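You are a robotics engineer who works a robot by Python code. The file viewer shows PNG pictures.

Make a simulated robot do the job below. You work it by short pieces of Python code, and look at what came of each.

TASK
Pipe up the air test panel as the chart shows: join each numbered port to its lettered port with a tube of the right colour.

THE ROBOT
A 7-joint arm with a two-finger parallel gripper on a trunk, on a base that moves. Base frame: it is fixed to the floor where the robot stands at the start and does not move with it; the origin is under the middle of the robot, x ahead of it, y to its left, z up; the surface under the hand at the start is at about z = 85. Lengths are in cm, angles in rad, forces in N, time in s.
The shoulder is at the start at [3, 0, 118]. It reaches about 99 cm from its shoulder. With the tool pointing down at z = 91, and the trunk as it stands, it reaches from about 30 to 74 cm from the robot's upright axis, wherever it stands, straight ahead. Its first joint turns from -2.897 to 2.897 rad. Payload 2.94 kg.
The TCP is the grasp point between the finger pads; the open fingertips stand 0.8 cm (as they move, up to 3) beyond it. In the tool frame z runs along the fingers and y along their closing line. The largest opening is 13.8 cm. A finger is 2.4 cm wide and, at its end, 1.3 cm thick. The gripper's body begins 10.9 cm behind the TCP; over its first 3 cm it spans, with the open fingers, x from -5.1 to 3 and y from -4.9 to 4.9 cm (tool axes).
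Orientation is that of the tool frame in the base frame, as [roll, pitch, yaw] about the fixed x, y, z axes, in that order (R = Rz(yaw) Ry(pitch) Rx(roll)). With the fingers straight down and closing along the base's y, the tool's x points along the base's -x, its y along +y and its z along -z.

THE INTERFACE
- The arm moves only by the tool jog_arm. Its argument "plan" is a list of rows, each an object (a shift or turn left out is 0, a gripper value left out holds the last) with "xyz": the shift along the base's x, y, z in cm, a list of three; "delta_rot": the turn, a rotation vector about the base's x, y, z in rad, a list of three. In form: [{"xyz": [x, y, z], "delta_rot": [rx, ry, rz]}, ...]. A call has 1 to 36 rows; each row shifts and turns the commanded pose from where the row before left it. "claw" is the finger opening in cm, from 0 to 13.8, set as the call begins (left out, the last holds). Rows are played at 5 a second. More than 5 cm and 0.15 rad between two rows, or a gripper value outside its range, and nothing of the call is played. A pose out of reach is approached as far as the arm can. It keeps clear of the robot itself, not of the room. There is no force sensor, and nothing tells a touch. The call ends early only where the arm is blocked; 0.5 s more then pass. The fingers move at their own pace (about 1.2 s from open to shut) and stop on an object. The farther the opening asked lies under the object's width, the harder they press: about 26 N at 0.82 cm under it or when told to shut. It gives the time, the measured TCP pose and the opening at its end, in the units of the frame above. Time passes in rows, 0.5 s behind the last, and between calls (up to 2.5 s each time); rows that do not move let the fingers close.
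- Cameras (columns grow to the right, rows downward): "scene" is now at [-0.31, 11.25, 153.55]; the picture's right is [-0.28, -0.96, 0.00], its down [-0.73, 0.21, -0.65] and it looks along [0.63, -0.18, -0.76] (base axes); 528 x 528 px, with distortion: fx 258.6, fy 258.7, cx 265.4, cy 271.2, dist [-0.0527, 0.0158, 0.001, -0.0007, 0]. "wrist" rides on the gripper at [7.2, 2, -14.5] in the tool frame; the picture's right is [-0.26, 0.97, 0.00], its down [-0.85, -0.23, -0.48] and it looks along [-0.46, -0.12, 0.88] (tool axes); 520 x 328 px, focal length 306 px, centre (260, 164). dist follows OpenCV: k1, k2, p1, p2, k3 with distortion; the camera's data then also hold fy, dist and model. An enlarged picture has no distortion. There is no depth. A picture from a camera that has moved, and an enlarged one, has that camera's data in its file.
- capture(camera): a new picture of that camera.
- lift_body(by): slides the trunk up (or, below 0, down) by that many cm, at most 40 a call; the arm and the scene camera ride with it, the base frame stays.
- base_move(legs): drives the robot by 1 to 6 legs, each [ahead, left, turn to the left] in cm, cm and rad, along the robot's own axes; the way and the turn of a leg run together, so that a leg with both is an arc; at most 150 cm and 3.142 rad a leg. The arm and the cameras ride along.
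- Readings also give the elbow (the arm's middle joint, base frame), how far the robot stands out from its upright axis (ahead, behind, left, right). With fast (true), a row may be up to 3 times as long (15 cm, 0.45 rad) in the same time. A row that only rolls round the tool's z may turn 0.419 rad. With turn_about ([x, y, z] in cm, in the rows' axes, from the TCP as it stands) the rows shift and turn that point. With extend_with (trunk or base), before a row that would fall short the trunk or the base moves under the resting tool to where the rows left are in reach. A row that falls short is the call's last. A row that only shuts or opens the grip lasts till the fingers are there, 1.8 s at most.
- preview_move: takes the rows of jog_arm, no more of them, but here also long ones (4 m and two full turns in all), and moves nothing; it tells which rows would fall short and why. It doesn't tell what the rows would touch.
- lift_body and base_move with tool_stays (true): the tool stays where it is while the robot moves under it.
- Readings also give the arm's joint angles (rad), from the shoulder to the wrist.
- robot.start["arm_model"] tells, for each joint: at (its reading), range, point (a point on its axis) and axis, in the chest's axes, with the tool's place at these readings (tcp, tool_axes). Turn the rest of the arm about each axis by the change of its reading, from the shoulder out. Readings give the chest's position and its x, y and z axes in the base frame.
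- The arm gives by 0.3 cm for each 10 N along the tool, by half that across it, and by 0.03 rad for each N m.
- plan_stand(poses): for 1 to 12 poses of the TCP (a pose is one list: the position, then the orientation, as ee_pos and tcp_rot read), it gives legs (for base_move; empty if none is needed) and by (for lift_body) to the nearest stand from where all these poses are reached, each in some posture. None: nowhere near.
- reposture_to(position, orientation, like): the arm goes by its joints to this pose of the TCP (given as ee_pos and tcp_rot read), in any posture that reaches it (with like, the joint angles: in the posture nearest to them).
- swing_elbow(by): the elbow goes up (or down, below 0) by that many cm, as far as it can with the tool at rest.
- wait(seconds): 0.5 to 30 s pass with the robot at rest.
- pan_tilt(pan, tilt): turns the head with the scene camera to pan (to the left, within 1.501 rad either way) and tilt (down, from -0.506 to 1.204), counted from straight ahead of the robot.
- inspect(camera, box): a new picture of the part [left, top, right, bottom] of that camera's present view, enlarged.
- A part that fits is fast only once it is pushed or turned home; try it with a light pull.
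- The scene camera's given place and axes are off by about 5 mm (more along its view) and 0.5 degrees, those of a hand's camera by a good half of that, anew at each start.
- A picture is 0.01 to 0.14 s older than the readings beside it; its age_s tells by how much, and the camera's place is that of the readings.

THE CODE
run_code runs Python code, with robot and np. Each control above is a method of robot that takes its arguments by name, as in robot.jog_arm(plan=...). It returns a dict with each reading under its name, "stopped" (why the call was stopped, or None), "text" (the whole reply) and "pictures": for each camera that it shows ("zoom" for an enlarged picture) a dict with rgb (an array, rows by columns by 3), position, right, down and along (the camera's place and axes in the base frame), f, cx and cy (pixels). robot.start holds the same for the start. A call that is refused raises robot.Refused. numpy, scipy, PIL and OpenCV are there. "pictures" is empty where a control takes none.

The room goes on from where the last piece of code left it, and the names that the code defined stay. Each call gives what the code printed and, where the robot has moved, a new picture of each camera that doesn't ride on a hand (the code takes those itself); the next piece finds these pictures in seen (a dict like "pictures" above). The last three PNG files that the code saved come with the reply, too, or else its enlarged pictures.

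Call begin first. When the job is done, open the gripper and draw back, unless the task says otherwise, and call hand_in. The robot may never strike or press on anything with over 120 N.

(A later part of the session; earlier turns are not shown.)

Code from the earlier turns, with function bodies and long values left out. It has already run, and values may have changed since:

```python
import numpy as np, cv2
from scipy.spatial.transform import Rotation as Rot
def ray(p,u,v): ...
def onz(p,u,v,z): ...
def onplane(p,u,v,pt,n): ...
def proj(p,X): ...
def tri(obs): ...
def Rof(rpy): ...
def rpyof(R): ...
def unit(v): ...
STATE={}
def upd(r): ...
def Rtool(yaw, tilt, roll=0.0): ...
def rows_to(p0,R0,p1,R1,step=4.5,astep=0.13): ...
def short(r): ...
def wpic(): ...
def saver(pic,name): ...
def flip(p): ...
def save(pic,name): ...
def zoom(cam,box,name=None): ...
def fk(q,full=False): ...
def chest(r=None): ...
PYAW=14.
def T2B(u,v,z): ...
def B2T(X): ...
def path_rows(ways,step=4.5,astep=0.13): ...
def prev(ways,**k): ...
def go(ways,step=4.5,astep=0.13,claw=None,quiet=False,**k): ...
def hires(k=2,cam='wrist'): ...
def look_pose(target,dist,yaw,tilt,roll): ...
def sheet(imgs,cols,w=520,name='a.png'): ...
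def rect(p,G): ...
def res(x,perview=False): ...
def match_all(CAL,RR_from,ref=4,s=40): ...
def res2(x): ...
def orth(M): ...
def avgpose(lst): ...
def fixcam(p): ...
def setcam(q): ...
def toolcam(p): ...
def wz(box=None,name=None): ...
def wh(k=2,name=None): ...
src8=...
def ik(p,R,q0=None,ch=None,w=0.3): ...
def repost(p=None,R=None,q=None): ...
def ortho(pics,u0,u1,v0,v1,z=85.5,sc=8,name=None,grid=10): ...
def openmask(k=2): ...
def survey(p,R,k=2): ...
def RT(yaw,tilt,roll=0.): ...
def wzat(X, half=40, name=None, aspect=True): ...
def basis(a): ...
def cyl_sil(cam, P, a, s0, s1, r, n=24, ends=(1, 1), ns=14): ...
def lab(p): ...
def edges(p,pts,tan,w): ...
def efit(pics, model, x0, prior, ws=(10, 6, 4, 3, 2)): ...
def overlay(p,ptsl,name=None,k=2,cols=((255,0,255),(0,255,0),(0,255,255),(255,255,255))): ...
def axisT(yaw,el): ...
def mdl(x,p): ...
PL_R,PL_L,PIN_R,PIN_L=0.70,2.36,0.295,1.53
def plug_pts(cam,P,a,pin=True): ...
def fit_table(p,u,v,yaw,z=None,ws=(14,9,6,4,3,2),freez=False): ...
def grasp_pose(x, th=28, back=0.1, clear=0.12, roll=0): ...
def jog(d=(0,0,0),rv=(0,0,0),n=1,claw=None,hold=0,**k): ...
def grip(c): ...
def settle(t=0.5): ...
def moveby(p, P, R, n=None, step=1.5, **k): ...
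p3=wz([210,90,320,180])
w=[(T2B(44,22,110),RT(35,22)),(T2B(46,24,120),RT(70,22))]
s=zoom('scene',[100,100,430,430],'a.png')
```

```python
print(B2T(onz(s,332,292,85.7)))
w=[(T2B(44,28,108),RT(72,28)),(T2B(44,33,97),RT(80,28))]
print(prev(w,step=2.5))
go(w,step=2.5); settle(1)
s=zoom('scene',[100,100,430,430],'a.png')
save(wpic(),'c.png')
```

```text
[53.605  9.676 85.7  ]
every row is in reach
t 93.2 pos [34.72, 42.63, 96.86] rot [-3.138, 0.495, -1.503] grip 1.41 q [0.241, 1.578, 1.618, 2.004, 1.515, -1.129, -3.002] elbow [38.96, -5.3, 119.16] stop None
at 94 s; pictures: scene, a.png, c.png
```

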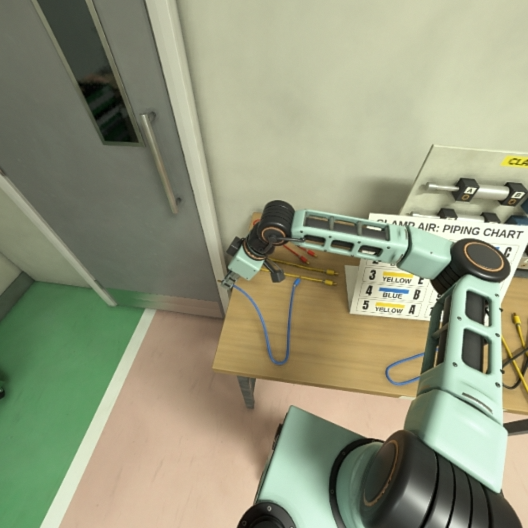

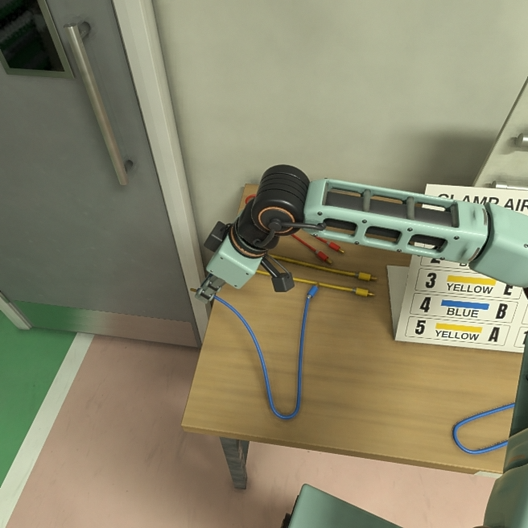

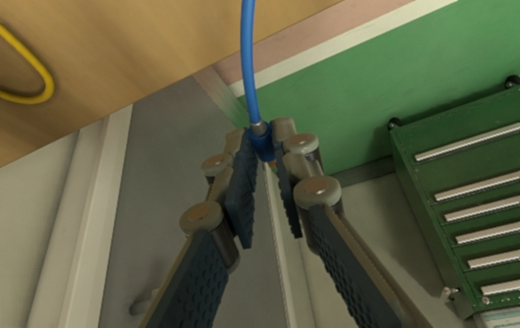

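```python
w=[(T2B(46,26,95),RT(55,28)),(T2B(47,22,88.6),RT(45,28))]
print(prev(w,step=2.5))
go(w,step=2.0); grip(3.5); jog((0,0,12),n=4); short(STATE['r'])
try:
    repost(T2B(42,15,112),RT(0,0))
except robot.Refused as e: print(e)
```

```text
every row is in reach
t 96.3 pos [40.24, 32.68, 88.67] rot [3.134, 0.488, -2.105] grip 1.41 q [0.471, 1.553, 1.48, 2.217, 1.189, -1.124, -2.342] elbow [36.52, -13.67, 115.77] stop None
t 98.1 pos [40.33, 32.68, 100.43] rot [3.138, 0.487, -2.111] grip 3.48 q [0.483, 1.414, 1.724, 2.194, 1.468, -1.229, -2.396] elbow [35.96, -13.49, 122.67] stop None
ik [-0.627  0.16  -0.     1.863 -0.     1.119  0.383] 2.402365972684651e-08
t 102.0 pos [37.03, 24.61, 111.97] rot [3.14, 0.0, -2.897] grip 3.48 q [-0.611, 0.157, 0.016, 1.862, -0.002, 1.121, 0.384] elbow [10.19, 5.21, 151.51] stop None
at 102 s; pictures: scene
```

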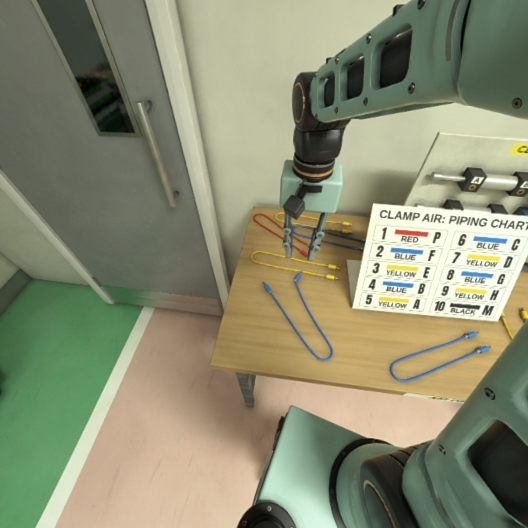

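```python
m=survey(T2B(34,8,106),RT(10,-20))
o=ortho([m],20,66,-15,36,z=85.3,sc=14,name='a.png',grid=5)
```

```text
Traceback (most recent call last):
  File "code30", line 3, in <module>
    o=ortho([m],20,66,-15,36,z=85.3,sc=14,name='a.png',grid=5)
IndexError: index 644 is out of bounds for axis 0 with size 644
at 104 s; pictures: scene, 199_zoom.png, 200_zoom.png, 201_zoom.png
```

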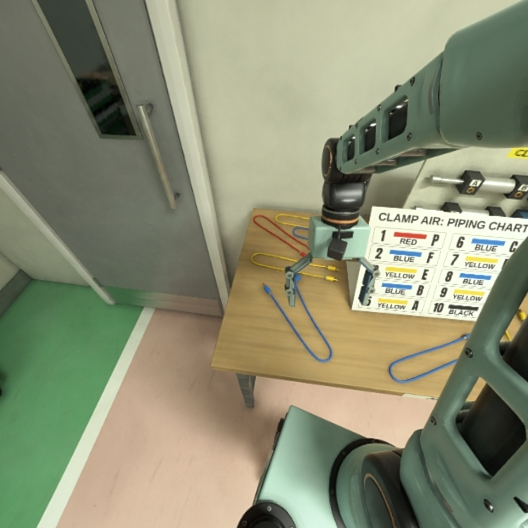

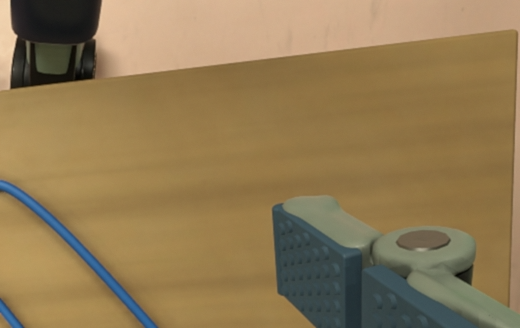

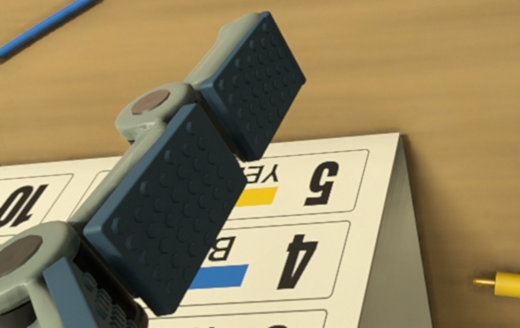

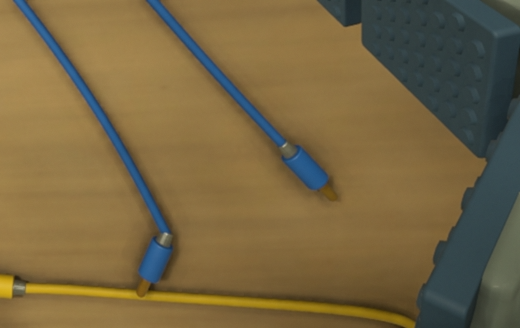

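```python
src8=src8.replace("y=int((u1-u)*sc);","y=min(int((u1-u)*sc),out.shape[0]-1);").replace("x=int((v1-v)*sc);","x=min(int((v1-v)*sc),out.shape[1]-1);")
open('lib8.py','w').write(src8); exec(src8)
o=ortho([m],20,66,-15,36,z=85.3,sc=14,name='a.png',grid=5)
```

```text
at 104 s; pictures: a.png
```

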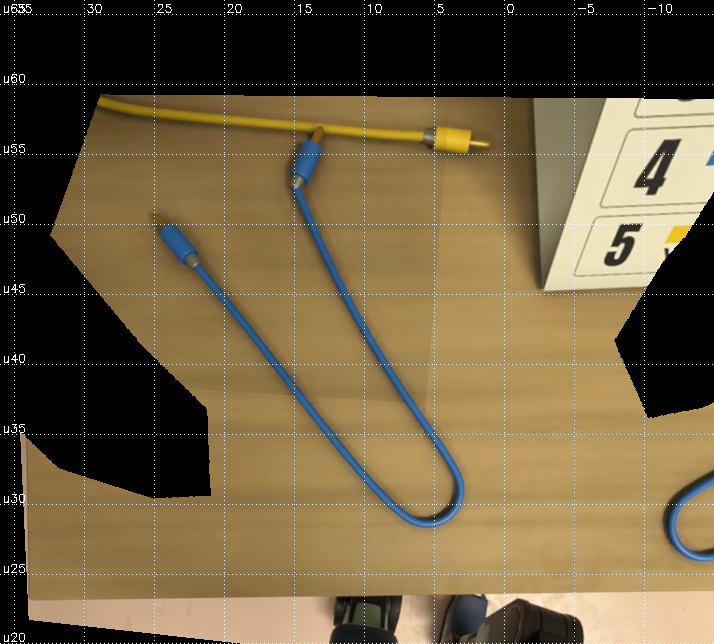

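```python
src12=r'''
def base_now():
    x,y,h=STATE['r']['robot x, y, heading']; t=B2T([x,y,0]); return t[0],t[1],np.degrees(h)-PYAW
def base_to(u,v,yaw=0,**k):
    x,y,h=STATE['r']['robot x, y, heading']; t=T2B(u,v,0); d=t[:2]-[x,y]
    a=d[0]*np.cos(h)+d[1]*np.sin(h); l=-d[0]*np.sin(h)+d[1]*np.cos(h); dh=np.radians(PYAW+yaw)-h
    legs=[]
    if np.hypot(a,l)>0.3: legs.append([float(a),float(l),0])
    if abs(dh)>0.02: legs.append([0,0,float(dh)])
    if not legs: return
    r=upd(robot.base_move(legs=legs,**k)); print('base',np.round(base_now(),2),r['stopped'],'tcp',B2T(STATE['pos']))
    if r['stopped']: print(r['text'])
    return r
'''
open('lib12.py','w').write(src12); exec(src12)
base_to(-8,0,0)
m2=survey(T2B(34,8,106),RT(10,-20))
o=ortho([m2],20,66,-15,36,z=85.3,sc=14,name='a.png',grid=5)
short(STATE['r'])
```

```text
base [-7.47  0.07 -0.82] None tcp [ 23.39   15.646 106.2  ]
t 107.3 pos [30.99, 15.99, 105.93] rot [3.14, -0.354, -2.723] grip 13.78 q [-0.305, 0.442, -0.119, 1.751, 0.056, 1.307, -0.021] elbow [11.44, 7.9, 149.01] stop None
at 107 s; pictures: scene, a.png
```

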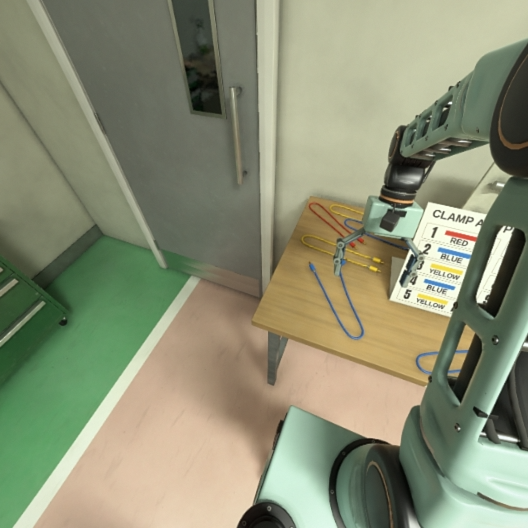

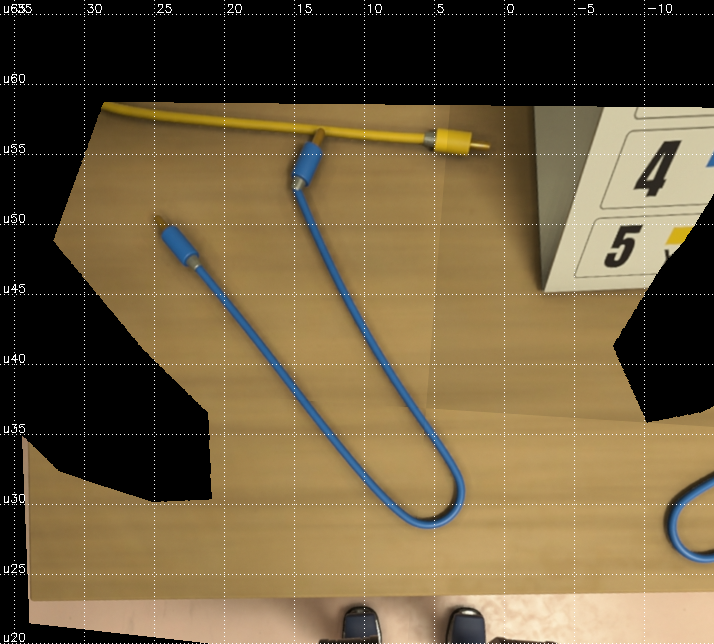

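```python
R=RT(-58,0);P=T2B(28.8,4.4,88.15)
go([(P+[0,0,6],R)],claw=2.4); go([(P+[0,0,1.5],R)],step=2); settle()
p=wz([180,70,340,200],'a.png'); 
moveby(p,P,R); grip(0); short(STATE['r']); wz([180,70,340,200],'b.png')
go([(T2B(33,8,100),R),(T2B(42,16,118),RT(-30,0))],step=3); settle(1.5)
robot.pan_tilt(pan=0.2,tilt=0.9)
```

```text
t 109.7 pos [27.02, 11.13, 94.11] rot [3.14, 0.006, 2.373] grip 2.37 q [-0.454, 0.344, -0.339, 2.34, 0.234, 0.483, 0.929] elbow [7.77, 7.58, 150.49] stop None
t 110.7 pos [26.71, 11.21, 89.57] rot [-3.14, -0.004, 2.374] grip 2.37 q [-0.37, 0.468, -0.248, 2.344, 0.326, 0.363, 0.841] elbow [11.78, 8.74, 148.13] stop None
t 112.5 pos [27.03, 11.17, 88.2] rot [-3.14, 0.006, 2.372] grip 0.25 q [-0.354, 0.513, -0.227, 2.339, 0.342, 0.318, 0.831] elbow [12.94, 9.79, 147.74] stop None
t 115.6 pos [36.66, 25.93, 117.91] rot [-3.141, -0.002, 2.863] grip 0.0 q [-0.562, 0.335, -0.276, 1.508, 0.094, 1.312, 0.789] elbow [6.63, 8.7, 150.62] stop None
at 118 s; pictures: scene, a.png, b.png
```

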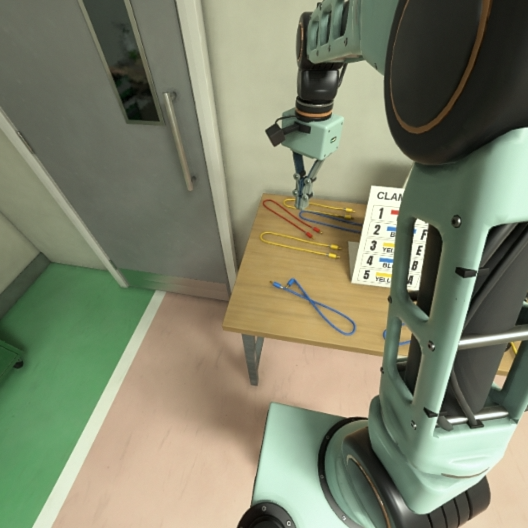

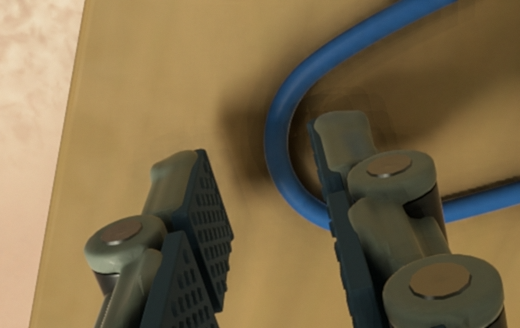

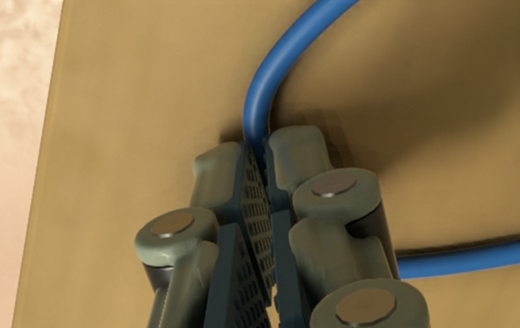

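```python
m2=survey(T2B(32,6,106),RT(10,-20))
o=ortho([m2],20,60,-15,36,z=85.3,sc=14,name='a.png',grid=5)
```

```text
at 120 s; pictures: scene, a.png
```

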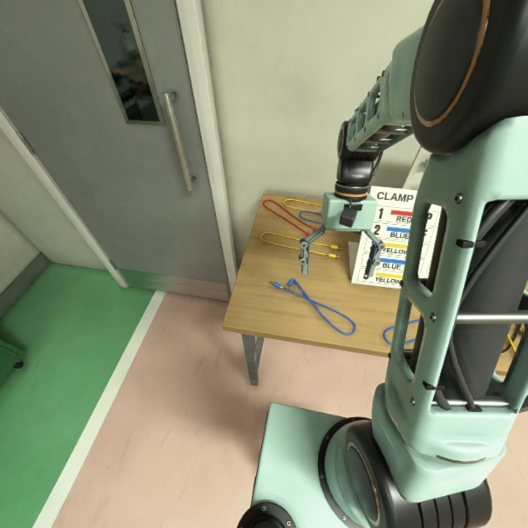

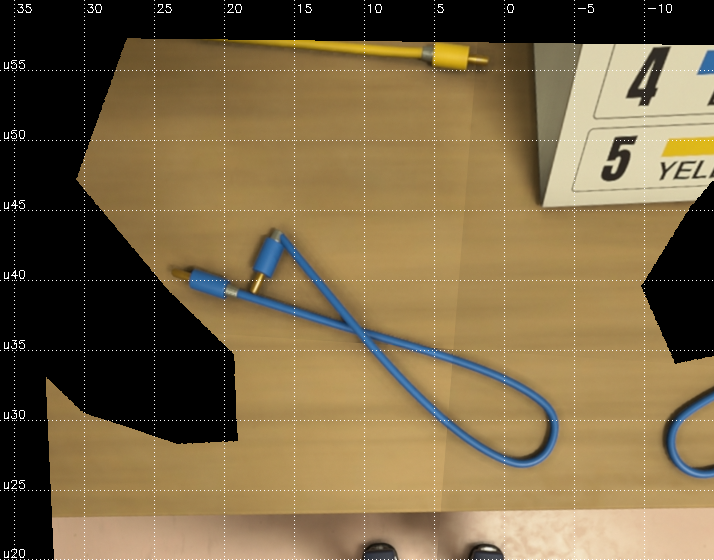

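```python
R=RT(0,0)
go([(T2B(30,20,93),R)],claw=1.4); go([(T2B(30,20,88.7),R)],step=1.5); settle()
def tp_now(): return wz([250,150,270,170])['tp']
z0=tp_now()[2]; print(z0)
for i in range(1,9):
    jog((0,0,-0.15)); t=tp_now(); print(i,round(z0-0.15*i,2),round(t[2],2),STATE['grip'])
jog((0,0,5),n=3)
save(wpic(),'a.png')
```

```text
t 121.9 pos [24.48, 26.85, 92.74] rot [-3.134, -0.008, -2.888] grip 1.35 q [-0.682, 0.489, -0.168, 2.119, 0.14, 0.555, 0.394] elbow [7.98, 14.38, 148.04] stop None
t 122.9 pos [24.4, 26.45, 88.93] rot [3.139, -0.001, -2.896] grip 1.35 q [-0.642, 0.576, -0.129, 2.14, 0.175, 0.435, 0.363] elbow [10.02, 15.71, 146.18] stop None
88.77807300507986
1 88.63 88.57 1.35
2 88.48 88.33 1.35
3 88.33 88.26 1.35
4 88.18 88.13 1.35
5 88.03 87.91 1.35
6 87.88 87.8 1.35
7 87.73 87.8 1.34
8 87.58 87.81 1.34
at 128 s; pictures: scene, a.png
```

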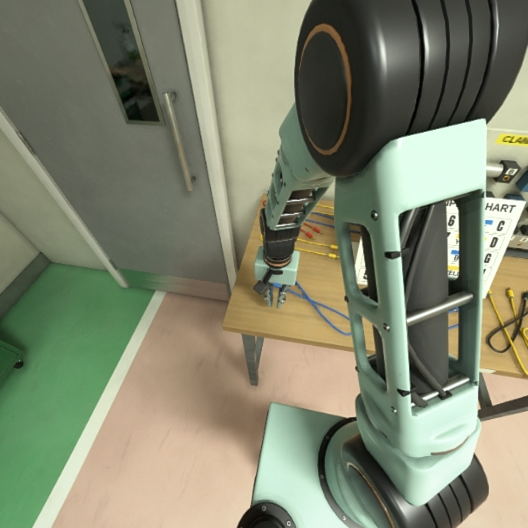

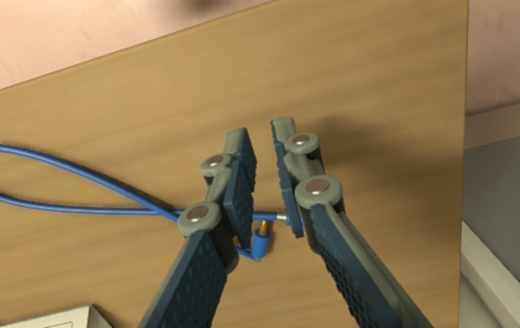

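```python
src13=r'''
TIPZ=2.82
CMD={}
def tpose():
    p=wz([250,150,270,170]); return p['tp'],p['tR']
def sync():
    settle(0.5); CMD['p'],CMD['R']=tpose()
def _run(rows,**k):
    r=upd(robot.jog_arm(plan=rows,**k))
    bad=bool(r['stopped']) or 'out of reach' in r['text'] or 'falls short' in r['text']
    if bad:
        print('!!',r['text']); sync(); raise RuntimeError('move stopped')
    for w in rows:
        CMD['p']=CMD['p']+np.array(w.get('xyz',[0,0,0])); CMD['R']=Rot.from_rotvec(w.get('delta_rot',[0,0,0])).as_matrix()@CMD['R']
    return r
def path_rows(ways,step=4.5,astep=0.13):
    p,R=CMD['p'],CMD['R'];rows=[]
    for w in ways:
        p1=np.array(w[0],float) if w[0] is not None else p; R1=w[1] if w[1] is not None else R
        rows+=rows_to(p,R,p1,R1,step,astep); p,R=p1,R1
    return rows
def go(ways,step=4.5,astep=0.13,claw=None,quiet=False,check=True,**k):
    if check:
        t=prev(ways,step=step,astep=astep)
        if 'every row is in reach' not in t: raise RuntimeError('preview: '+t)
    rows=path_rows(ways,step,astep)
    if claw is not None: k['claw']=claw
    while rows:
        r=_run(rows[:36],**k); rows=rows[36:]
    if not quiet: st()
    return r
def jog(d=(0,0,0),rv=(0,0,0),n=1,claw=None,hold=0,**k):
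    rows=[{'xyz':(np.array(d,float)/n).tolist(),'delta_rot':(np.array(rv,float)/n).tolist()} for _ in range(n)]+[{'xyz':[0,0,0]}]*hold
    if claw is not None: k['claw']=claw
    return _run(rows,**k)
def st():
    r=STATE['r']; print('t',r['time_s'],'T',np.round(B2T(STATE['pos']),2),'grip',r['grip_width'],'q',np.round(STATE['q'],2),'elbowT',np.round(B2T(r['elbow']),0))
def repost(p=None,R=None,q=None):
    p=CMD['p'] if p is None else np.array(p); R=CMD['R'] if R is None else R
    if q is None: q,e=ik(p,R)
    r=upd(robot.reposture_to(position=[float(x) for x in p],orientation=[float(x) for x in rpyof(R)],like=[float(x) for x in q])); sync(); st(); return r
_base_to=base_to
def base_go(u,v,yaw=0,**k):
    r=_base_to(u,v,yaw,**k); sync(); return r
def trunk(by,**k):
    r=upd(robot.lift_body(by=by,**k)); sync(); print('trunk left',r['trunk travel left (down, up)'],r['stopped']); return r
def grasp_pose(x,th=28,back=0.1,clear=0.08,roll=0):
    R=RT(x[3],th); a=axisT(x[3],0); t=np.radians(th)
    P=T2B(x[0],x[1],x[2])-a*(TIPZ*np.sin(t)+1.2*np.cos(t)+back)
    P[2]=x[2]-PL_R+clear+TIPZ*np.cos(t)+1.2*np.sin(t)
    return P,R
def fine(P,R,tol=0.06,it=3):
    for i in range(it):
        settle(0.5); p,Rm=tpose(); d=P-p; rv=Rot.from_matrix(R@Rm.T).as_rotvec()
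        if np.linalg.norm(d)<tol*1.7 and np.linalg.norm(rv)<0.004: break
        jog(d,rv,n=int(max(1,np.ceil(np.linalg.norm(d)/1.0))))
    return d
'''
open('lib13.py','w').write(src13); exec(src13)
sync()
R=RT(-32,0);P=T2B(28.0,-2.75,87.9)
go([(T2B(30,18,96),None),(P+[0,0,7],R)],claw=2.0); go([(P+[0,0,1.2],R)],step=2); print(fine(P+[0,0,1.2],R))
p=wz([180,70,340,200]); 
jog((0,0,-1.2),n=2); grip(0); st(); p2=wz([180,70,340,200])
jog((0,0,3),n=3);st(); p3=wz([180,70,340,200])
sheet([p['rgb'],p2['rgb'],p3['rgb']],3,400)
```

```text
t 130.5 T [27.73 -2.54 95.06] grip 1.94 q [-0.32  0.3  -0.42  2.38  0.26  0.49  0.24] elbowT [  8.   3. 151.]
t 131.6 T [27.74 -2.63 89.2 ] grip 1.94 q [-0.19  0.47 -0.28  2.39  0.4   0.32  0.11] elbowT [ 14.   2. 148.]
[-0.152 -0.056 -0.087]
t 136.2 T [27.85 -2.59 87.93] grip 0.56 q [-0.16  0.51 -0.24  2.38  0.42  0.3   0.09] elbowT [ 16.   2. 148.]
t 137.3 T [27.91 -2.73 91.06] grip 0.5 q [-0.23  0.42 -0.32  2.38  0.36  0.38  0.14] elbowT [ 13.   3. 150.]
at 137 s; pictures: scene, a.png
```

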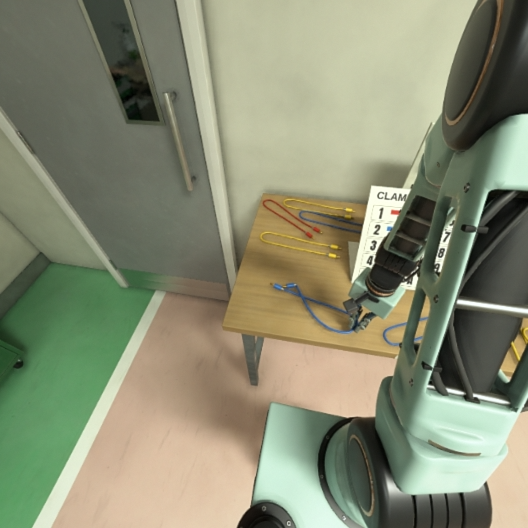

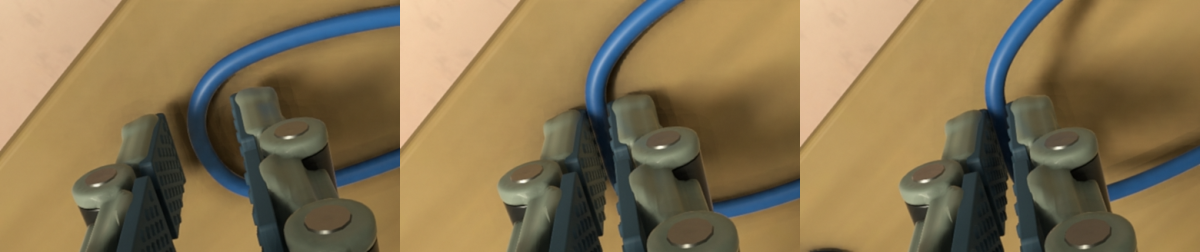

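```python
robot.pan_tilt(pan=-0.2,tilt=1.0)
go([(T2B(27.5,-15,90.8),RT(-15,0)),(T2B(27.5,-35.5,90.3),RT(-5,0))],step=2.5)
go([(T2B(27.5,-35.5,88.6),None)],step=1); grip(2.0); go([(T2B(28,-34,97),None)],step=3)
m2=survey(T2B(32,-18,112),RT(0,-15))
o=ortho([m2],20,60,-50,10,z=85.3,sc=12,name='a.png',grid=5)
```

```text
t 141.8 T [ 27.4  -35.6   90.25] grip 0.48 q [ 0.69  0.67 -0.17  1.87  0.19  0.62 -0.9 ] elbowT [ 14. -17. 144.]
t 142.6 T [ 27.46 -35.48  88.57] grip 0.48 q [ 0.7   0.7  -0.16  1.86  0.19  0.58 -0.9 ] elbowT [ 14. -17. 143.]
t 144.3 T [ 27.72 -33.88  96.74] grip 2.02 q [ 0.63  0.52 -0.2   1.89  0.15  0.74 -0.83] elbowT [ 11. -13. 147.]
at 146 s; pictures: scene, a.png
```

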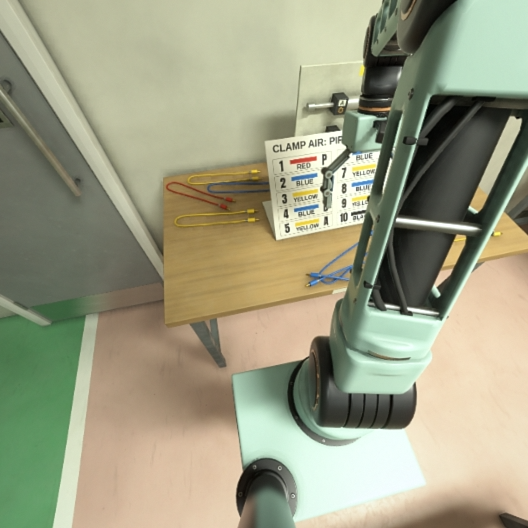

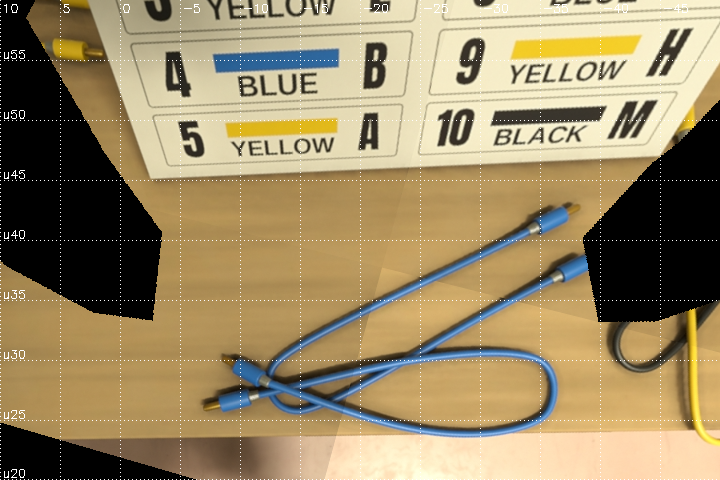

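```python
def V2B(v): return T2B(*v)
def chart_axes(yaw=2.5,lean=30.):
    a=np.radians(yaw);l=np.radians(lean)
    f=np.array([np.cos(a),np.sin(a),0]);el=np.array([-np.sin(a),np.cos(a),0]);up=np.array([0,0,1.])
    return V2B(el),V2B(f*np.sin(l)+up*np.cos(l)),V2B(f*np.cos(l)-up*np.sin(l))
def chart_grasp(top,yaw=2.5,phi=45,a=0.,b=-1.9,lean=30):
    el,es,en=chart_axes(yaw,lean);ph=np.radians(phi)
    z=-(np.sin(ph)*el+np.cos(ph)*es);x=np.cos(ph)*el-np.sin(ph)*es;R=np.stack([x,np.cross(z,x),z],1)
    return top+a*el+b*es-TIPZ*z,R
CH_TOP=T2B(60.85,-23.0,111.15)
def ch_for(u,v,z=118.03,yaw=0):
    a=np.radians(PYAW+yaw); return T2B(u,v,z),Rot.from_euler('z',a).as_matrix()
for phi in (35,45):
  P,R=chart_grasp(CH_TOP,phi=phi,a=1.0)
  for bu in (0,4):
    for bv in (-10,5,15):
      for bz in (118,123):
        q,e=ik(P,R,ch=ch_for(bu,bv,bz),w=0.02);print(phi,bu,bv,bz,q,round(e,2))
```

```text
35 0 -10 118 [-0.096  1.088 -0.042  0.606 -0.601  1.913  1.356] 0.0
35 0 -10 123 [-0.097  1.114 -0.041  0.697 -0.581  1.817  1.427] 0.0
35 0 5 118 [ 0.121  1.117 -0.05   0.55  -0.672  1.797  1.161] 0.0
35 0 5 123 [ 0.119  1.137 -0.049  0.651 -0.658  1.703  1.241] 0.0
35 0 15 118 [ 0.242  1.302 -0.336  0.192  2.689 -1.809 -2.227] 0.66
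35 0 15 123 [ 0.274  1.367 -0.013  0.192  2.393 -1.787 -2.152] 0.12
35 4 -10 118 [-0.104  0.894 -0.033  0.978 -0.581  1.771  1.467] 0.0
35 4 -10 123 [-0.105  0.942 -0.034  1.034 -0.57   1.684  1.525] 0.0
35 4 5 118 [ 0.124  0.91  -0.042  0.947 -0.668  1.644  1.278] 0.0
35 4 5 123 [ 0.123  0.957 -0.043  1.005 -0.663  1.563  1.344] 0.0
35 4 15 118 [ 0.272  1.006 -0.05   0.765 -0.705  1.614  1.113] 0.0
35 4 15 123 [ 0.271  1.044 -0.051  0.836 -0.702  1.533  1.185] 0.0
45 0 -10 118 [-0.163  1.026 -0.048  0.81  -0.726  1.81   1.444] 0.0
45 0 -10 123 [-0.164  1.075 -0.048  0.859 -0.71   1.737  1.511] 0.0
45 0 5 118 [ 0.058  1.004 -0.055  0.853 -0.803  1.637  1.306] 0.0
45 0 5 123 [ 0.056  1.056 -0.056  0.898 -0.797  1.571  1.377] 0.0
45 0 15 118 [ 0.205  1.08  -0.063  0.705 -0.836  1.574  1.16 ] 0.0
45 0 15 123 [ 0.203  1.125 -0.064  0.762 -0.835  1.509  1.237] 0.0
45 4 -10 118 [-0.174  0.872 -0.039  1.104 -0.713  1.713  1.548] 0.0
45 4 -10 123 [-0.175  0.932 -0.041  1.141 -0.703  1.64   1.612] 0.0
45 4 5 118 [ 0.06   0.856 -0.047  1.136 -0.813  1.543  1.404] 0.0
45 4 5 123 [ 0.058  0.917 -0.05   1.171 -0.812  1.477  1.474] 0.0
45 4 15 118 [ 0.214  0.911 -0.056  1.031 -0.857  1.463  1.272] 0.0
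45 4 15 123 [ 0.211  0.969 -0.059  1.069 -0.862  1.401  1.346] 0.0
at 146 s; pictures: none, as the robot has not moved
```

```python
go([(T2B(36,-5,122),RT(0,0))],claw=3.0)
base_go(2,2,0)
P,R=chart_grasp(CH_TOP,phi=45,a=1.0); el,es,en=chart_axes()
P1=P+es*5+el*3
q,e=ik(P1,R);print(q,e,B2T(P1))
w=[(T2B(50,-8,122),R),(P1,R)]
print(prev(w))
```

```text
t 147.5 T [ 35.78  -4.62 122.07] grip 2.95 q [ 0.05  0.07 -0.05  1.72  0.    1.35 -0.11] elbowT [  1.  -1. 154.]
base [ 1.36  2.11 -0.59] None tcp [ 45.15   -2.734 122.06 ]
[-0.045  0.996 -0.053  0.74  -0.788  1.788  1.28 ] 0.00018905407083932846 [ 63.133 -16.901 115.562]
every row is in reach
at 149 s; pictures: scene, 294_zoom.png
```

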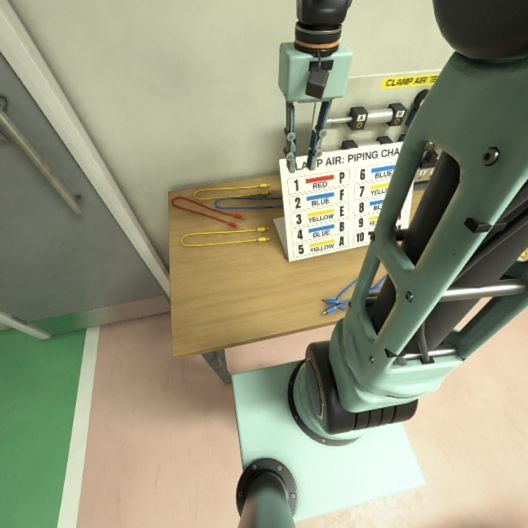

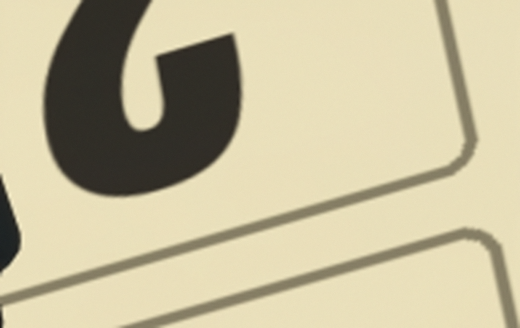

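```python
def tpose():
    p=wz(); return p['tp'],p['tR']
w=[(T2B(50,-8,122),R),(P1+T2B(-1.5,3,3.5),R),(P1,R)]
go(w,step=3); fine(P1,R)
p=wh(2); overlay(p,[np.array([CH_TOP+el*a for a in np.arange(-21,21.1,1)])],'a.png',k=1)
robot.pan_tilt(pan=-0.15,tilt=0.6); s=zoom('scene',[150,130,380,360],'b.png')
```

```text
t 153.5 T [ 63.04 -16.66 115.43] grip 2.95 q [-0.09  1.   -0.16  0.74 -0.7   1.77  1.26] elbowT [ 37.   4. 134.]
at 158 s; pictures: scene, a.png, b.png
```

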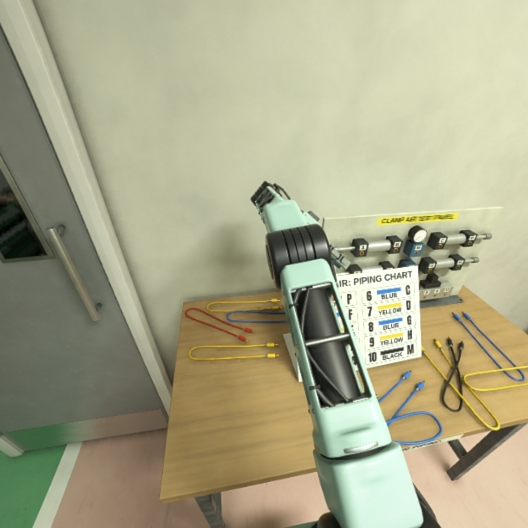

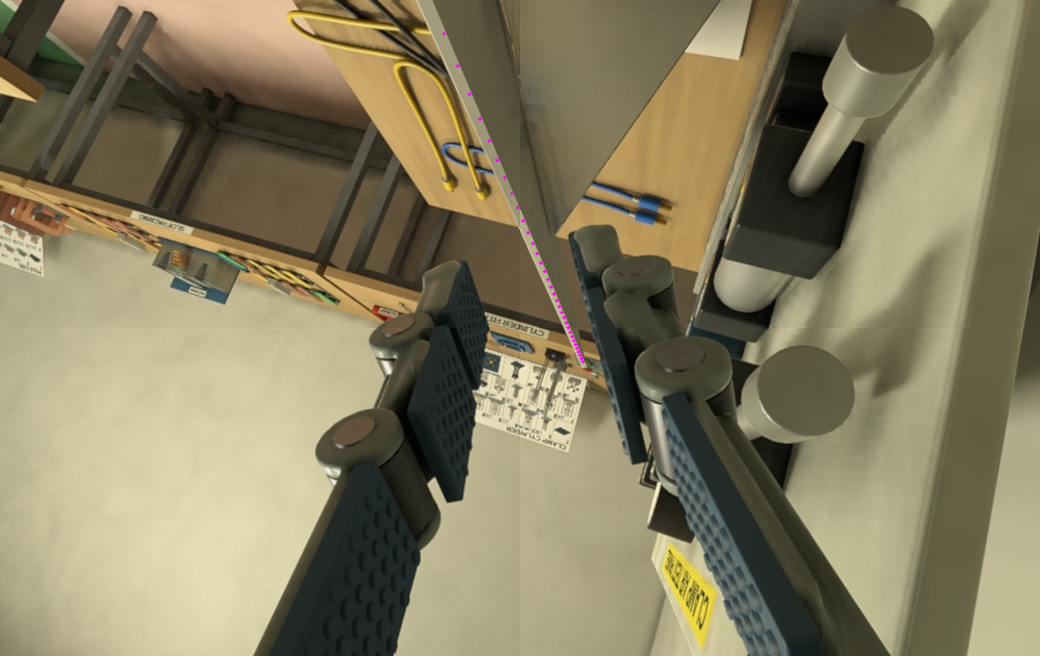

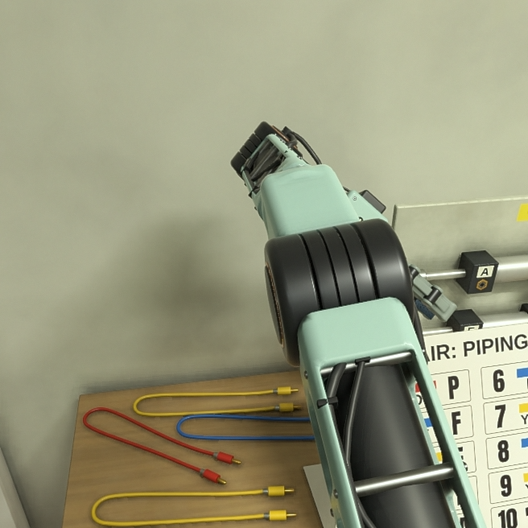

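```python
def chc(X): d=X-CH_TOP; return np.array([d@el,d@es,d@en])
for uv in [(557,232),(545,230),(720,0),(497,0),(520,80)]:
    print(uv,'on a=0',chc(onplane(p,*uv,CH_TOP,el)),'on n=0.15',chc(onplane(p,*uv,CH_TOP+0.15*en,en)))
pa=wz([200,0,400,160],'a.png')
go([(P1+el*4+es*2+en*1.5,R)],step=2); settle(); pb=wh(2,'b.png')
```

```text
(557, 232) on a=0 [-0.    -0.209  0.983] on n=0.15 [-25.58  -12.332   0.15 ]
(545, 230) on a=0 [-0.    -0.415  0.56 ] on n=0.15 [-7.791 -4.184  0.15 ]
(720, 0) on a=0 [ 0.    -8.206  9.368] on n=0.15 [25.236 13.33   0.15 ]
(497, 0) on a=0 [  0.    -11.566   0.734] on n=0.15 [-13.163 -24.899   0.15 ]
(520, 80) on a=0 [-0.    -7.254  0.92 ] on n=0.15 [-21.661 -24.762   0.15 ]
t 159.1 T [ 65.06 -12.65 116.42] grip 2.95 q [-0.12  1.18 -0.17  0.36 -0.71  1.95  1.16] elbowT [ 39.   5. 128.]
at 160 s; pictures: scene, a.png, b.png
```

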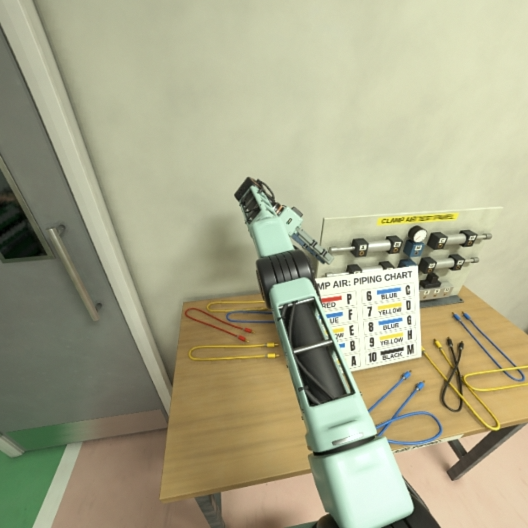

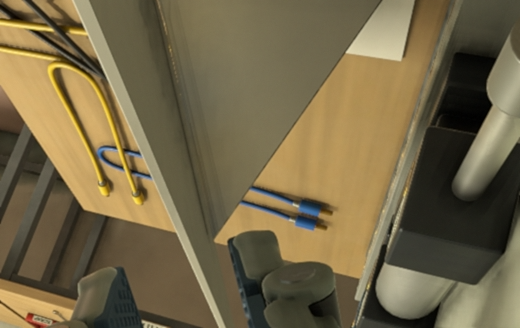

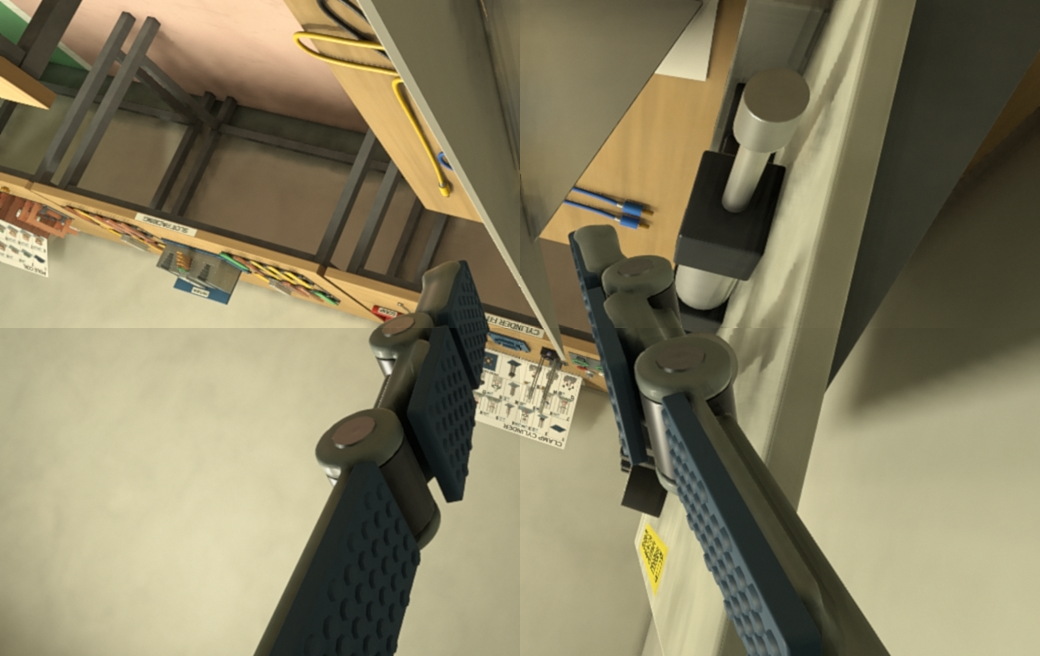

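```python
X,e=tri([(p,557,232),(pb,536,238)]);print(chc(X),e)
print(chc(onplane(pb,700,2,CH_TOP,el)))
P,R=chart_grasp(CH_TOP,phi=45,a=2.0,b=-2.0)
P1=P+es*4.5+el*1.5
go([(P1,R)],step=2,claw=2.4); fine(P1,R)
go([(P+es*1.5+el*0.5,R)],step=1); settle(); pc=wz([160,40,400,220])
o1=overlay(pc,[np.array([CH_TOP+el*a for a in np.arange(-21,21.1,1)])],k=1)
go([(P,R)],step=0.6); settle(); pd=wz([160,40,400,220])
o2=overlay(pd,[np.array([CH_TOP+el*a for a in np.arange(-21,21.1,1)])],k=1)
print(chc(pd['tp']+TIPZ*pd['tR'][:,2]))
sheet([o1,o2],2,520)
```

```text
[-13.607  -6.681   0.539] [0.021, 0.021]
[  0.    -10.082  11.624]
t 160.6 T [ 62.66 -17.32 114.91] grip 2.34 q [-0.09  0.98 -0.18  0.8  -0.7   1.72  1.27] elbowT [ 36.   3. 135.]
t 163.3 T [ 61.3  -18.43 112.21] grip 2.34 q [-0.06  0.94 -0.14  0.95 -0.72  1.65  1.35] elbowT [ 36.   3. 136.]
t 164.7 T [ 60.44 -18.79 111.05] grip 2.34 q [-0.06  0.92 -0.14  1.01 -0.72  1.6   1.38] elbowT [ 35.   3. 137.]
[ 2.131 -2.212 -0.106]
at 165 s; pictures: scene, a.png
```

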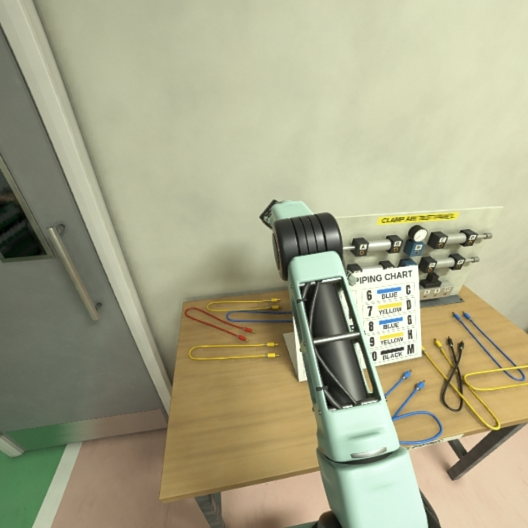

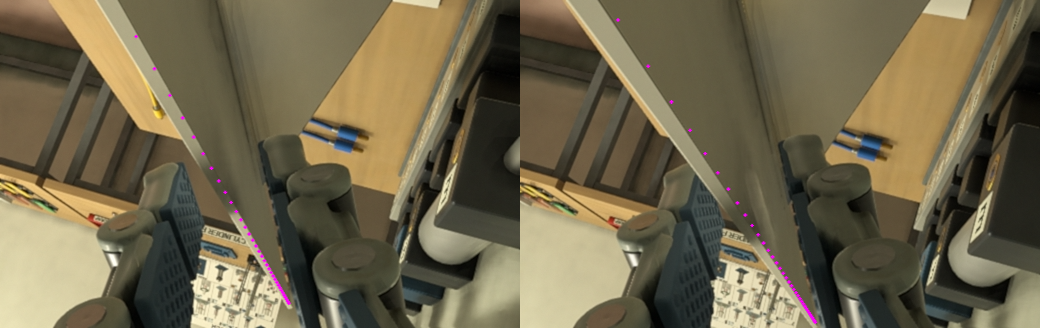

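```python
jog(-0.15*en-0.3*es); grip(0); settle(); st()
CHG=tpose(); print(chc(CHG[0]+TIPZ*CHG[1][:,2]))
robot.pan_tilt(pan=-0.3,tilt=0.8)
s0=zoom('scene',[200,150,420,370]); w0=wz()
jog((0,0,1.5),n=5); settle(); st(); print(tpose()[0]-CHG[0], Rot.from_matrix(tpose()[1]@CHG[1].T).as_rotvec())
s1=zoom('scene',[200,150,420,370]); w1=wz()
sheet([s0['rgb'],s1['rgb']],2,500,'a.png'); sheet([w0['rgb'],w1['rgb']],2,500,'b.png')
```

```text
t 167.4 T [ 60.13 -19.03 110.86] grip 0.27 q [-0.06  0.91 -0.14  1.04 -0.72  1.59  1.39] elbowT [ 35.   3. 137.]
[ 1.999 -2.506 -0.309]
t 170.5 T [ 60.24 -18.87 112.4 ] grip 0.27 q [-0.06  0.9  -0.14  1.02 -0.72  1.62  1.36] elbowT [ 35.   3. 138.]
[0.042 0.057 1.553] [0.002 0.005 0.001]
at 170 s; pictures: scene, a.png, b.png
```

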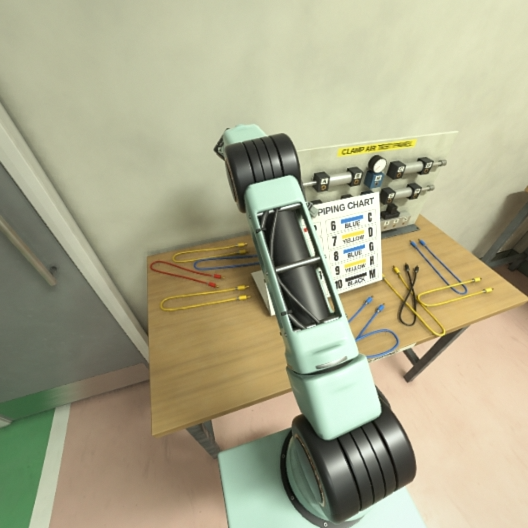

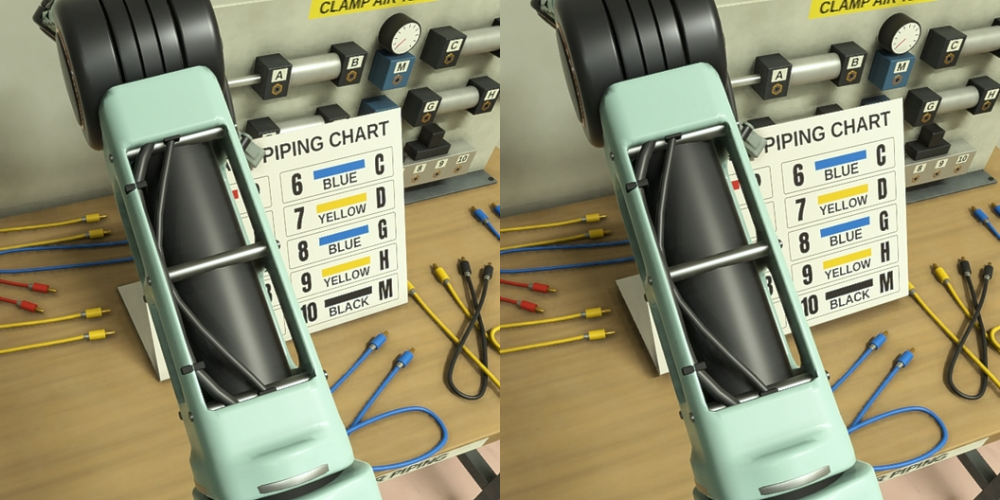

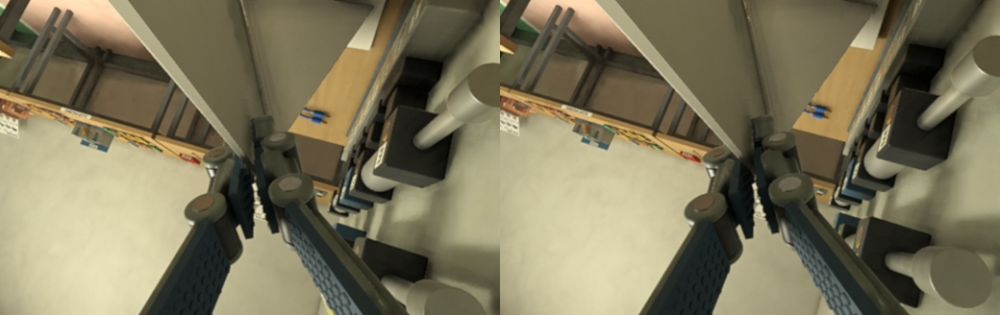

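```python
CH_ORIG_TCP=(CHG[0].copy(),CHG[1].copy())
p0=CHG[0]
robot.pan_tilt(pan=0.1,tilt=0.85)
go([(p0+T2B(-1.5,0,4),None),(p0+T2B(-8,6,4.5),None),(p0+T2B(-20.7,41.3,4.5),None)],step=1.5); settle()
w2=wz(); s=zoom('scene',[100,150,400,450],'a.png'); sheet([w1['rgb'],w2['rgb']],2,500,'b.png')
```

```text
t 179.0 T [ 39.31  22.44 115.4 ] grip 0.27 q [-0.73  0.7   0.04  1.29 -0.36  2.    2.07] elbowT [ 24.  19. 143.]
at 179 s; pictures: scene, a.png, b.png
```

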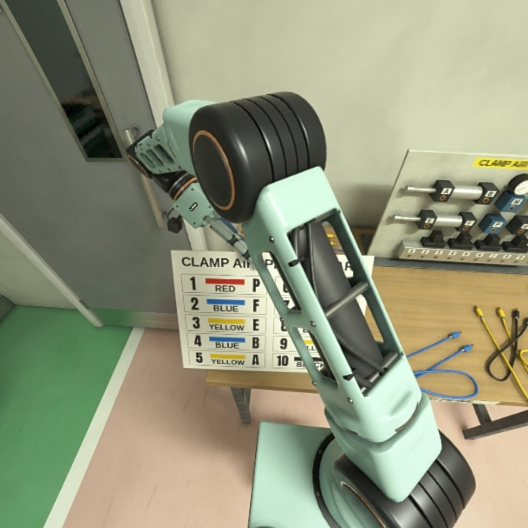

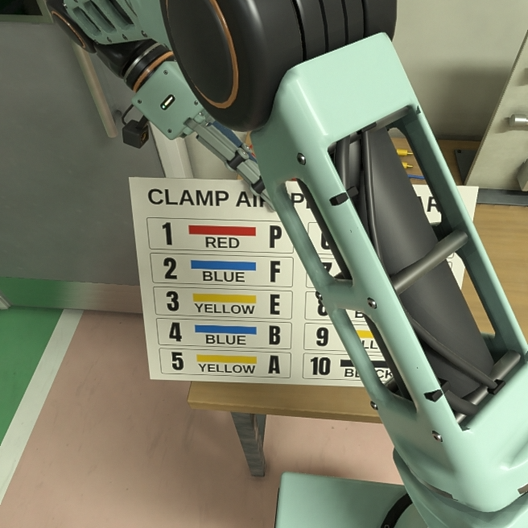

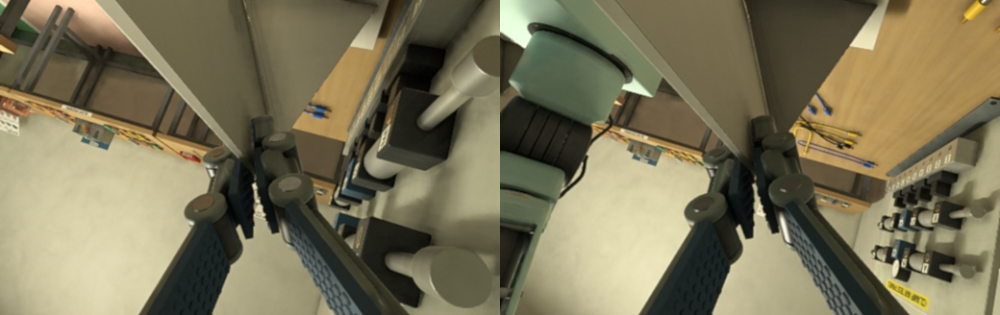

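```python
PARK=p0+T2B(-20.7,41.3,0.0)
go([(PARK+[0,0,0.8],None)],step=1); go([(PARK,None)],step=0.3); settle(); PARK_TCP=tpose()
grip(2.6); settle()
w=[(PARK+es*5+el*0.5,None)]
print(prev(w,step=1))
```

```text
t 180.6 T [ 39.11  22.27 111.62] grip 0.27 q [-0.71  0.74  0.07  1.34 -0.36  1.92  2.11] elbowT [ 25.  19. 142.]
t 181.6 T [ 39.41  22.39 111.  ] grip 0.27 q [-0.72  0.75  0.07  1.33 -0.36  1.92  2.11] elbowT [ 25.  20. 142.]
every row is in reach
at 183 s; pictures: scene
```

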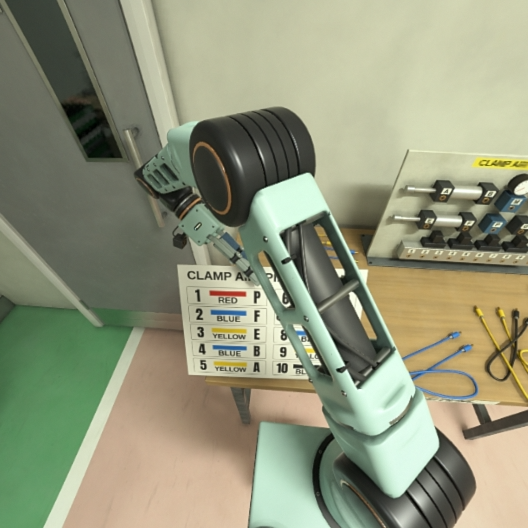

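```python
go(w,step=1)
go([(T2B(46,18,124),RT(-30,5,60)),(T2B(45,0,122),RT(0,10))],step=3)
r=upd(robot.base_move(legs=[[-11,0,0],[0,-47,0]])); sync(); print(base_now(),r['stopped'])
robot.pan_tilt(pan=0,tilt=0.75)
st()
```

```text
t 185.2 T [ 41.84  22.94 115.13] grip 2.59 q [-0.84  0.78 -0.19  1.17 -0.3   2.01  1.93] elbowT [ 24.  22. 141.]
t 190.0 T [ 44.96   0.33 122.04] grip 2.59 q [-0.43 -0.08 -0.44  1.88 -0.03  1.16 -0.  ] elbowT [  6.   1. 154.]
(np.float64(-9.679751799140792), np.float64(-45.76775398801028), np.float64(-0.2490129168602433)) None
t 196.1 T [ 33.69 -46.91 122.07] grip 2.59 q [-0.43 -0.08 -0.43  1.88 -0.03  1.16 -0.  ] elbowT [ -6. -47. 154.]
at 197 s; pictures: scene
```

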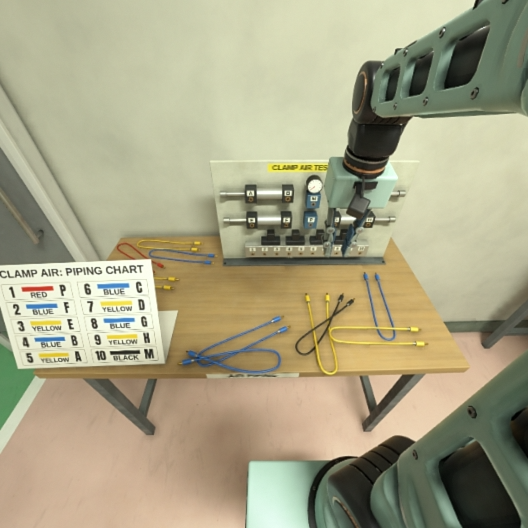

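```python
PV=[]
for u,v,z,yaw,t in [(50,-48,108,0,40),(56,-34,112,0,30),(57,-34,96,0,30),(57,-62,96,0,30),(56,-62,112,0,30),(52,-70,104,30,35),(52,-26,104,-30,35),(56,-48,118,0,10)]:
    PV.append(survey(T2B(u,v,z),RT(yaw,t),k=3))
st()
save(flip(PV[0]),'a.png')
sheet([flip(x)['rgb'] for x in PV[1:]],4,330,'b.png')
```

```text
t 215.7 T [ 55.6  -48.11 117.73] grip 13.76 q [-0.28  0.62 -0.56  1.14  0.36  1.28 -0.24] elbowT [ 16. -41. 146.]
at 216 s; pictures: scene, a.png, b.png
```

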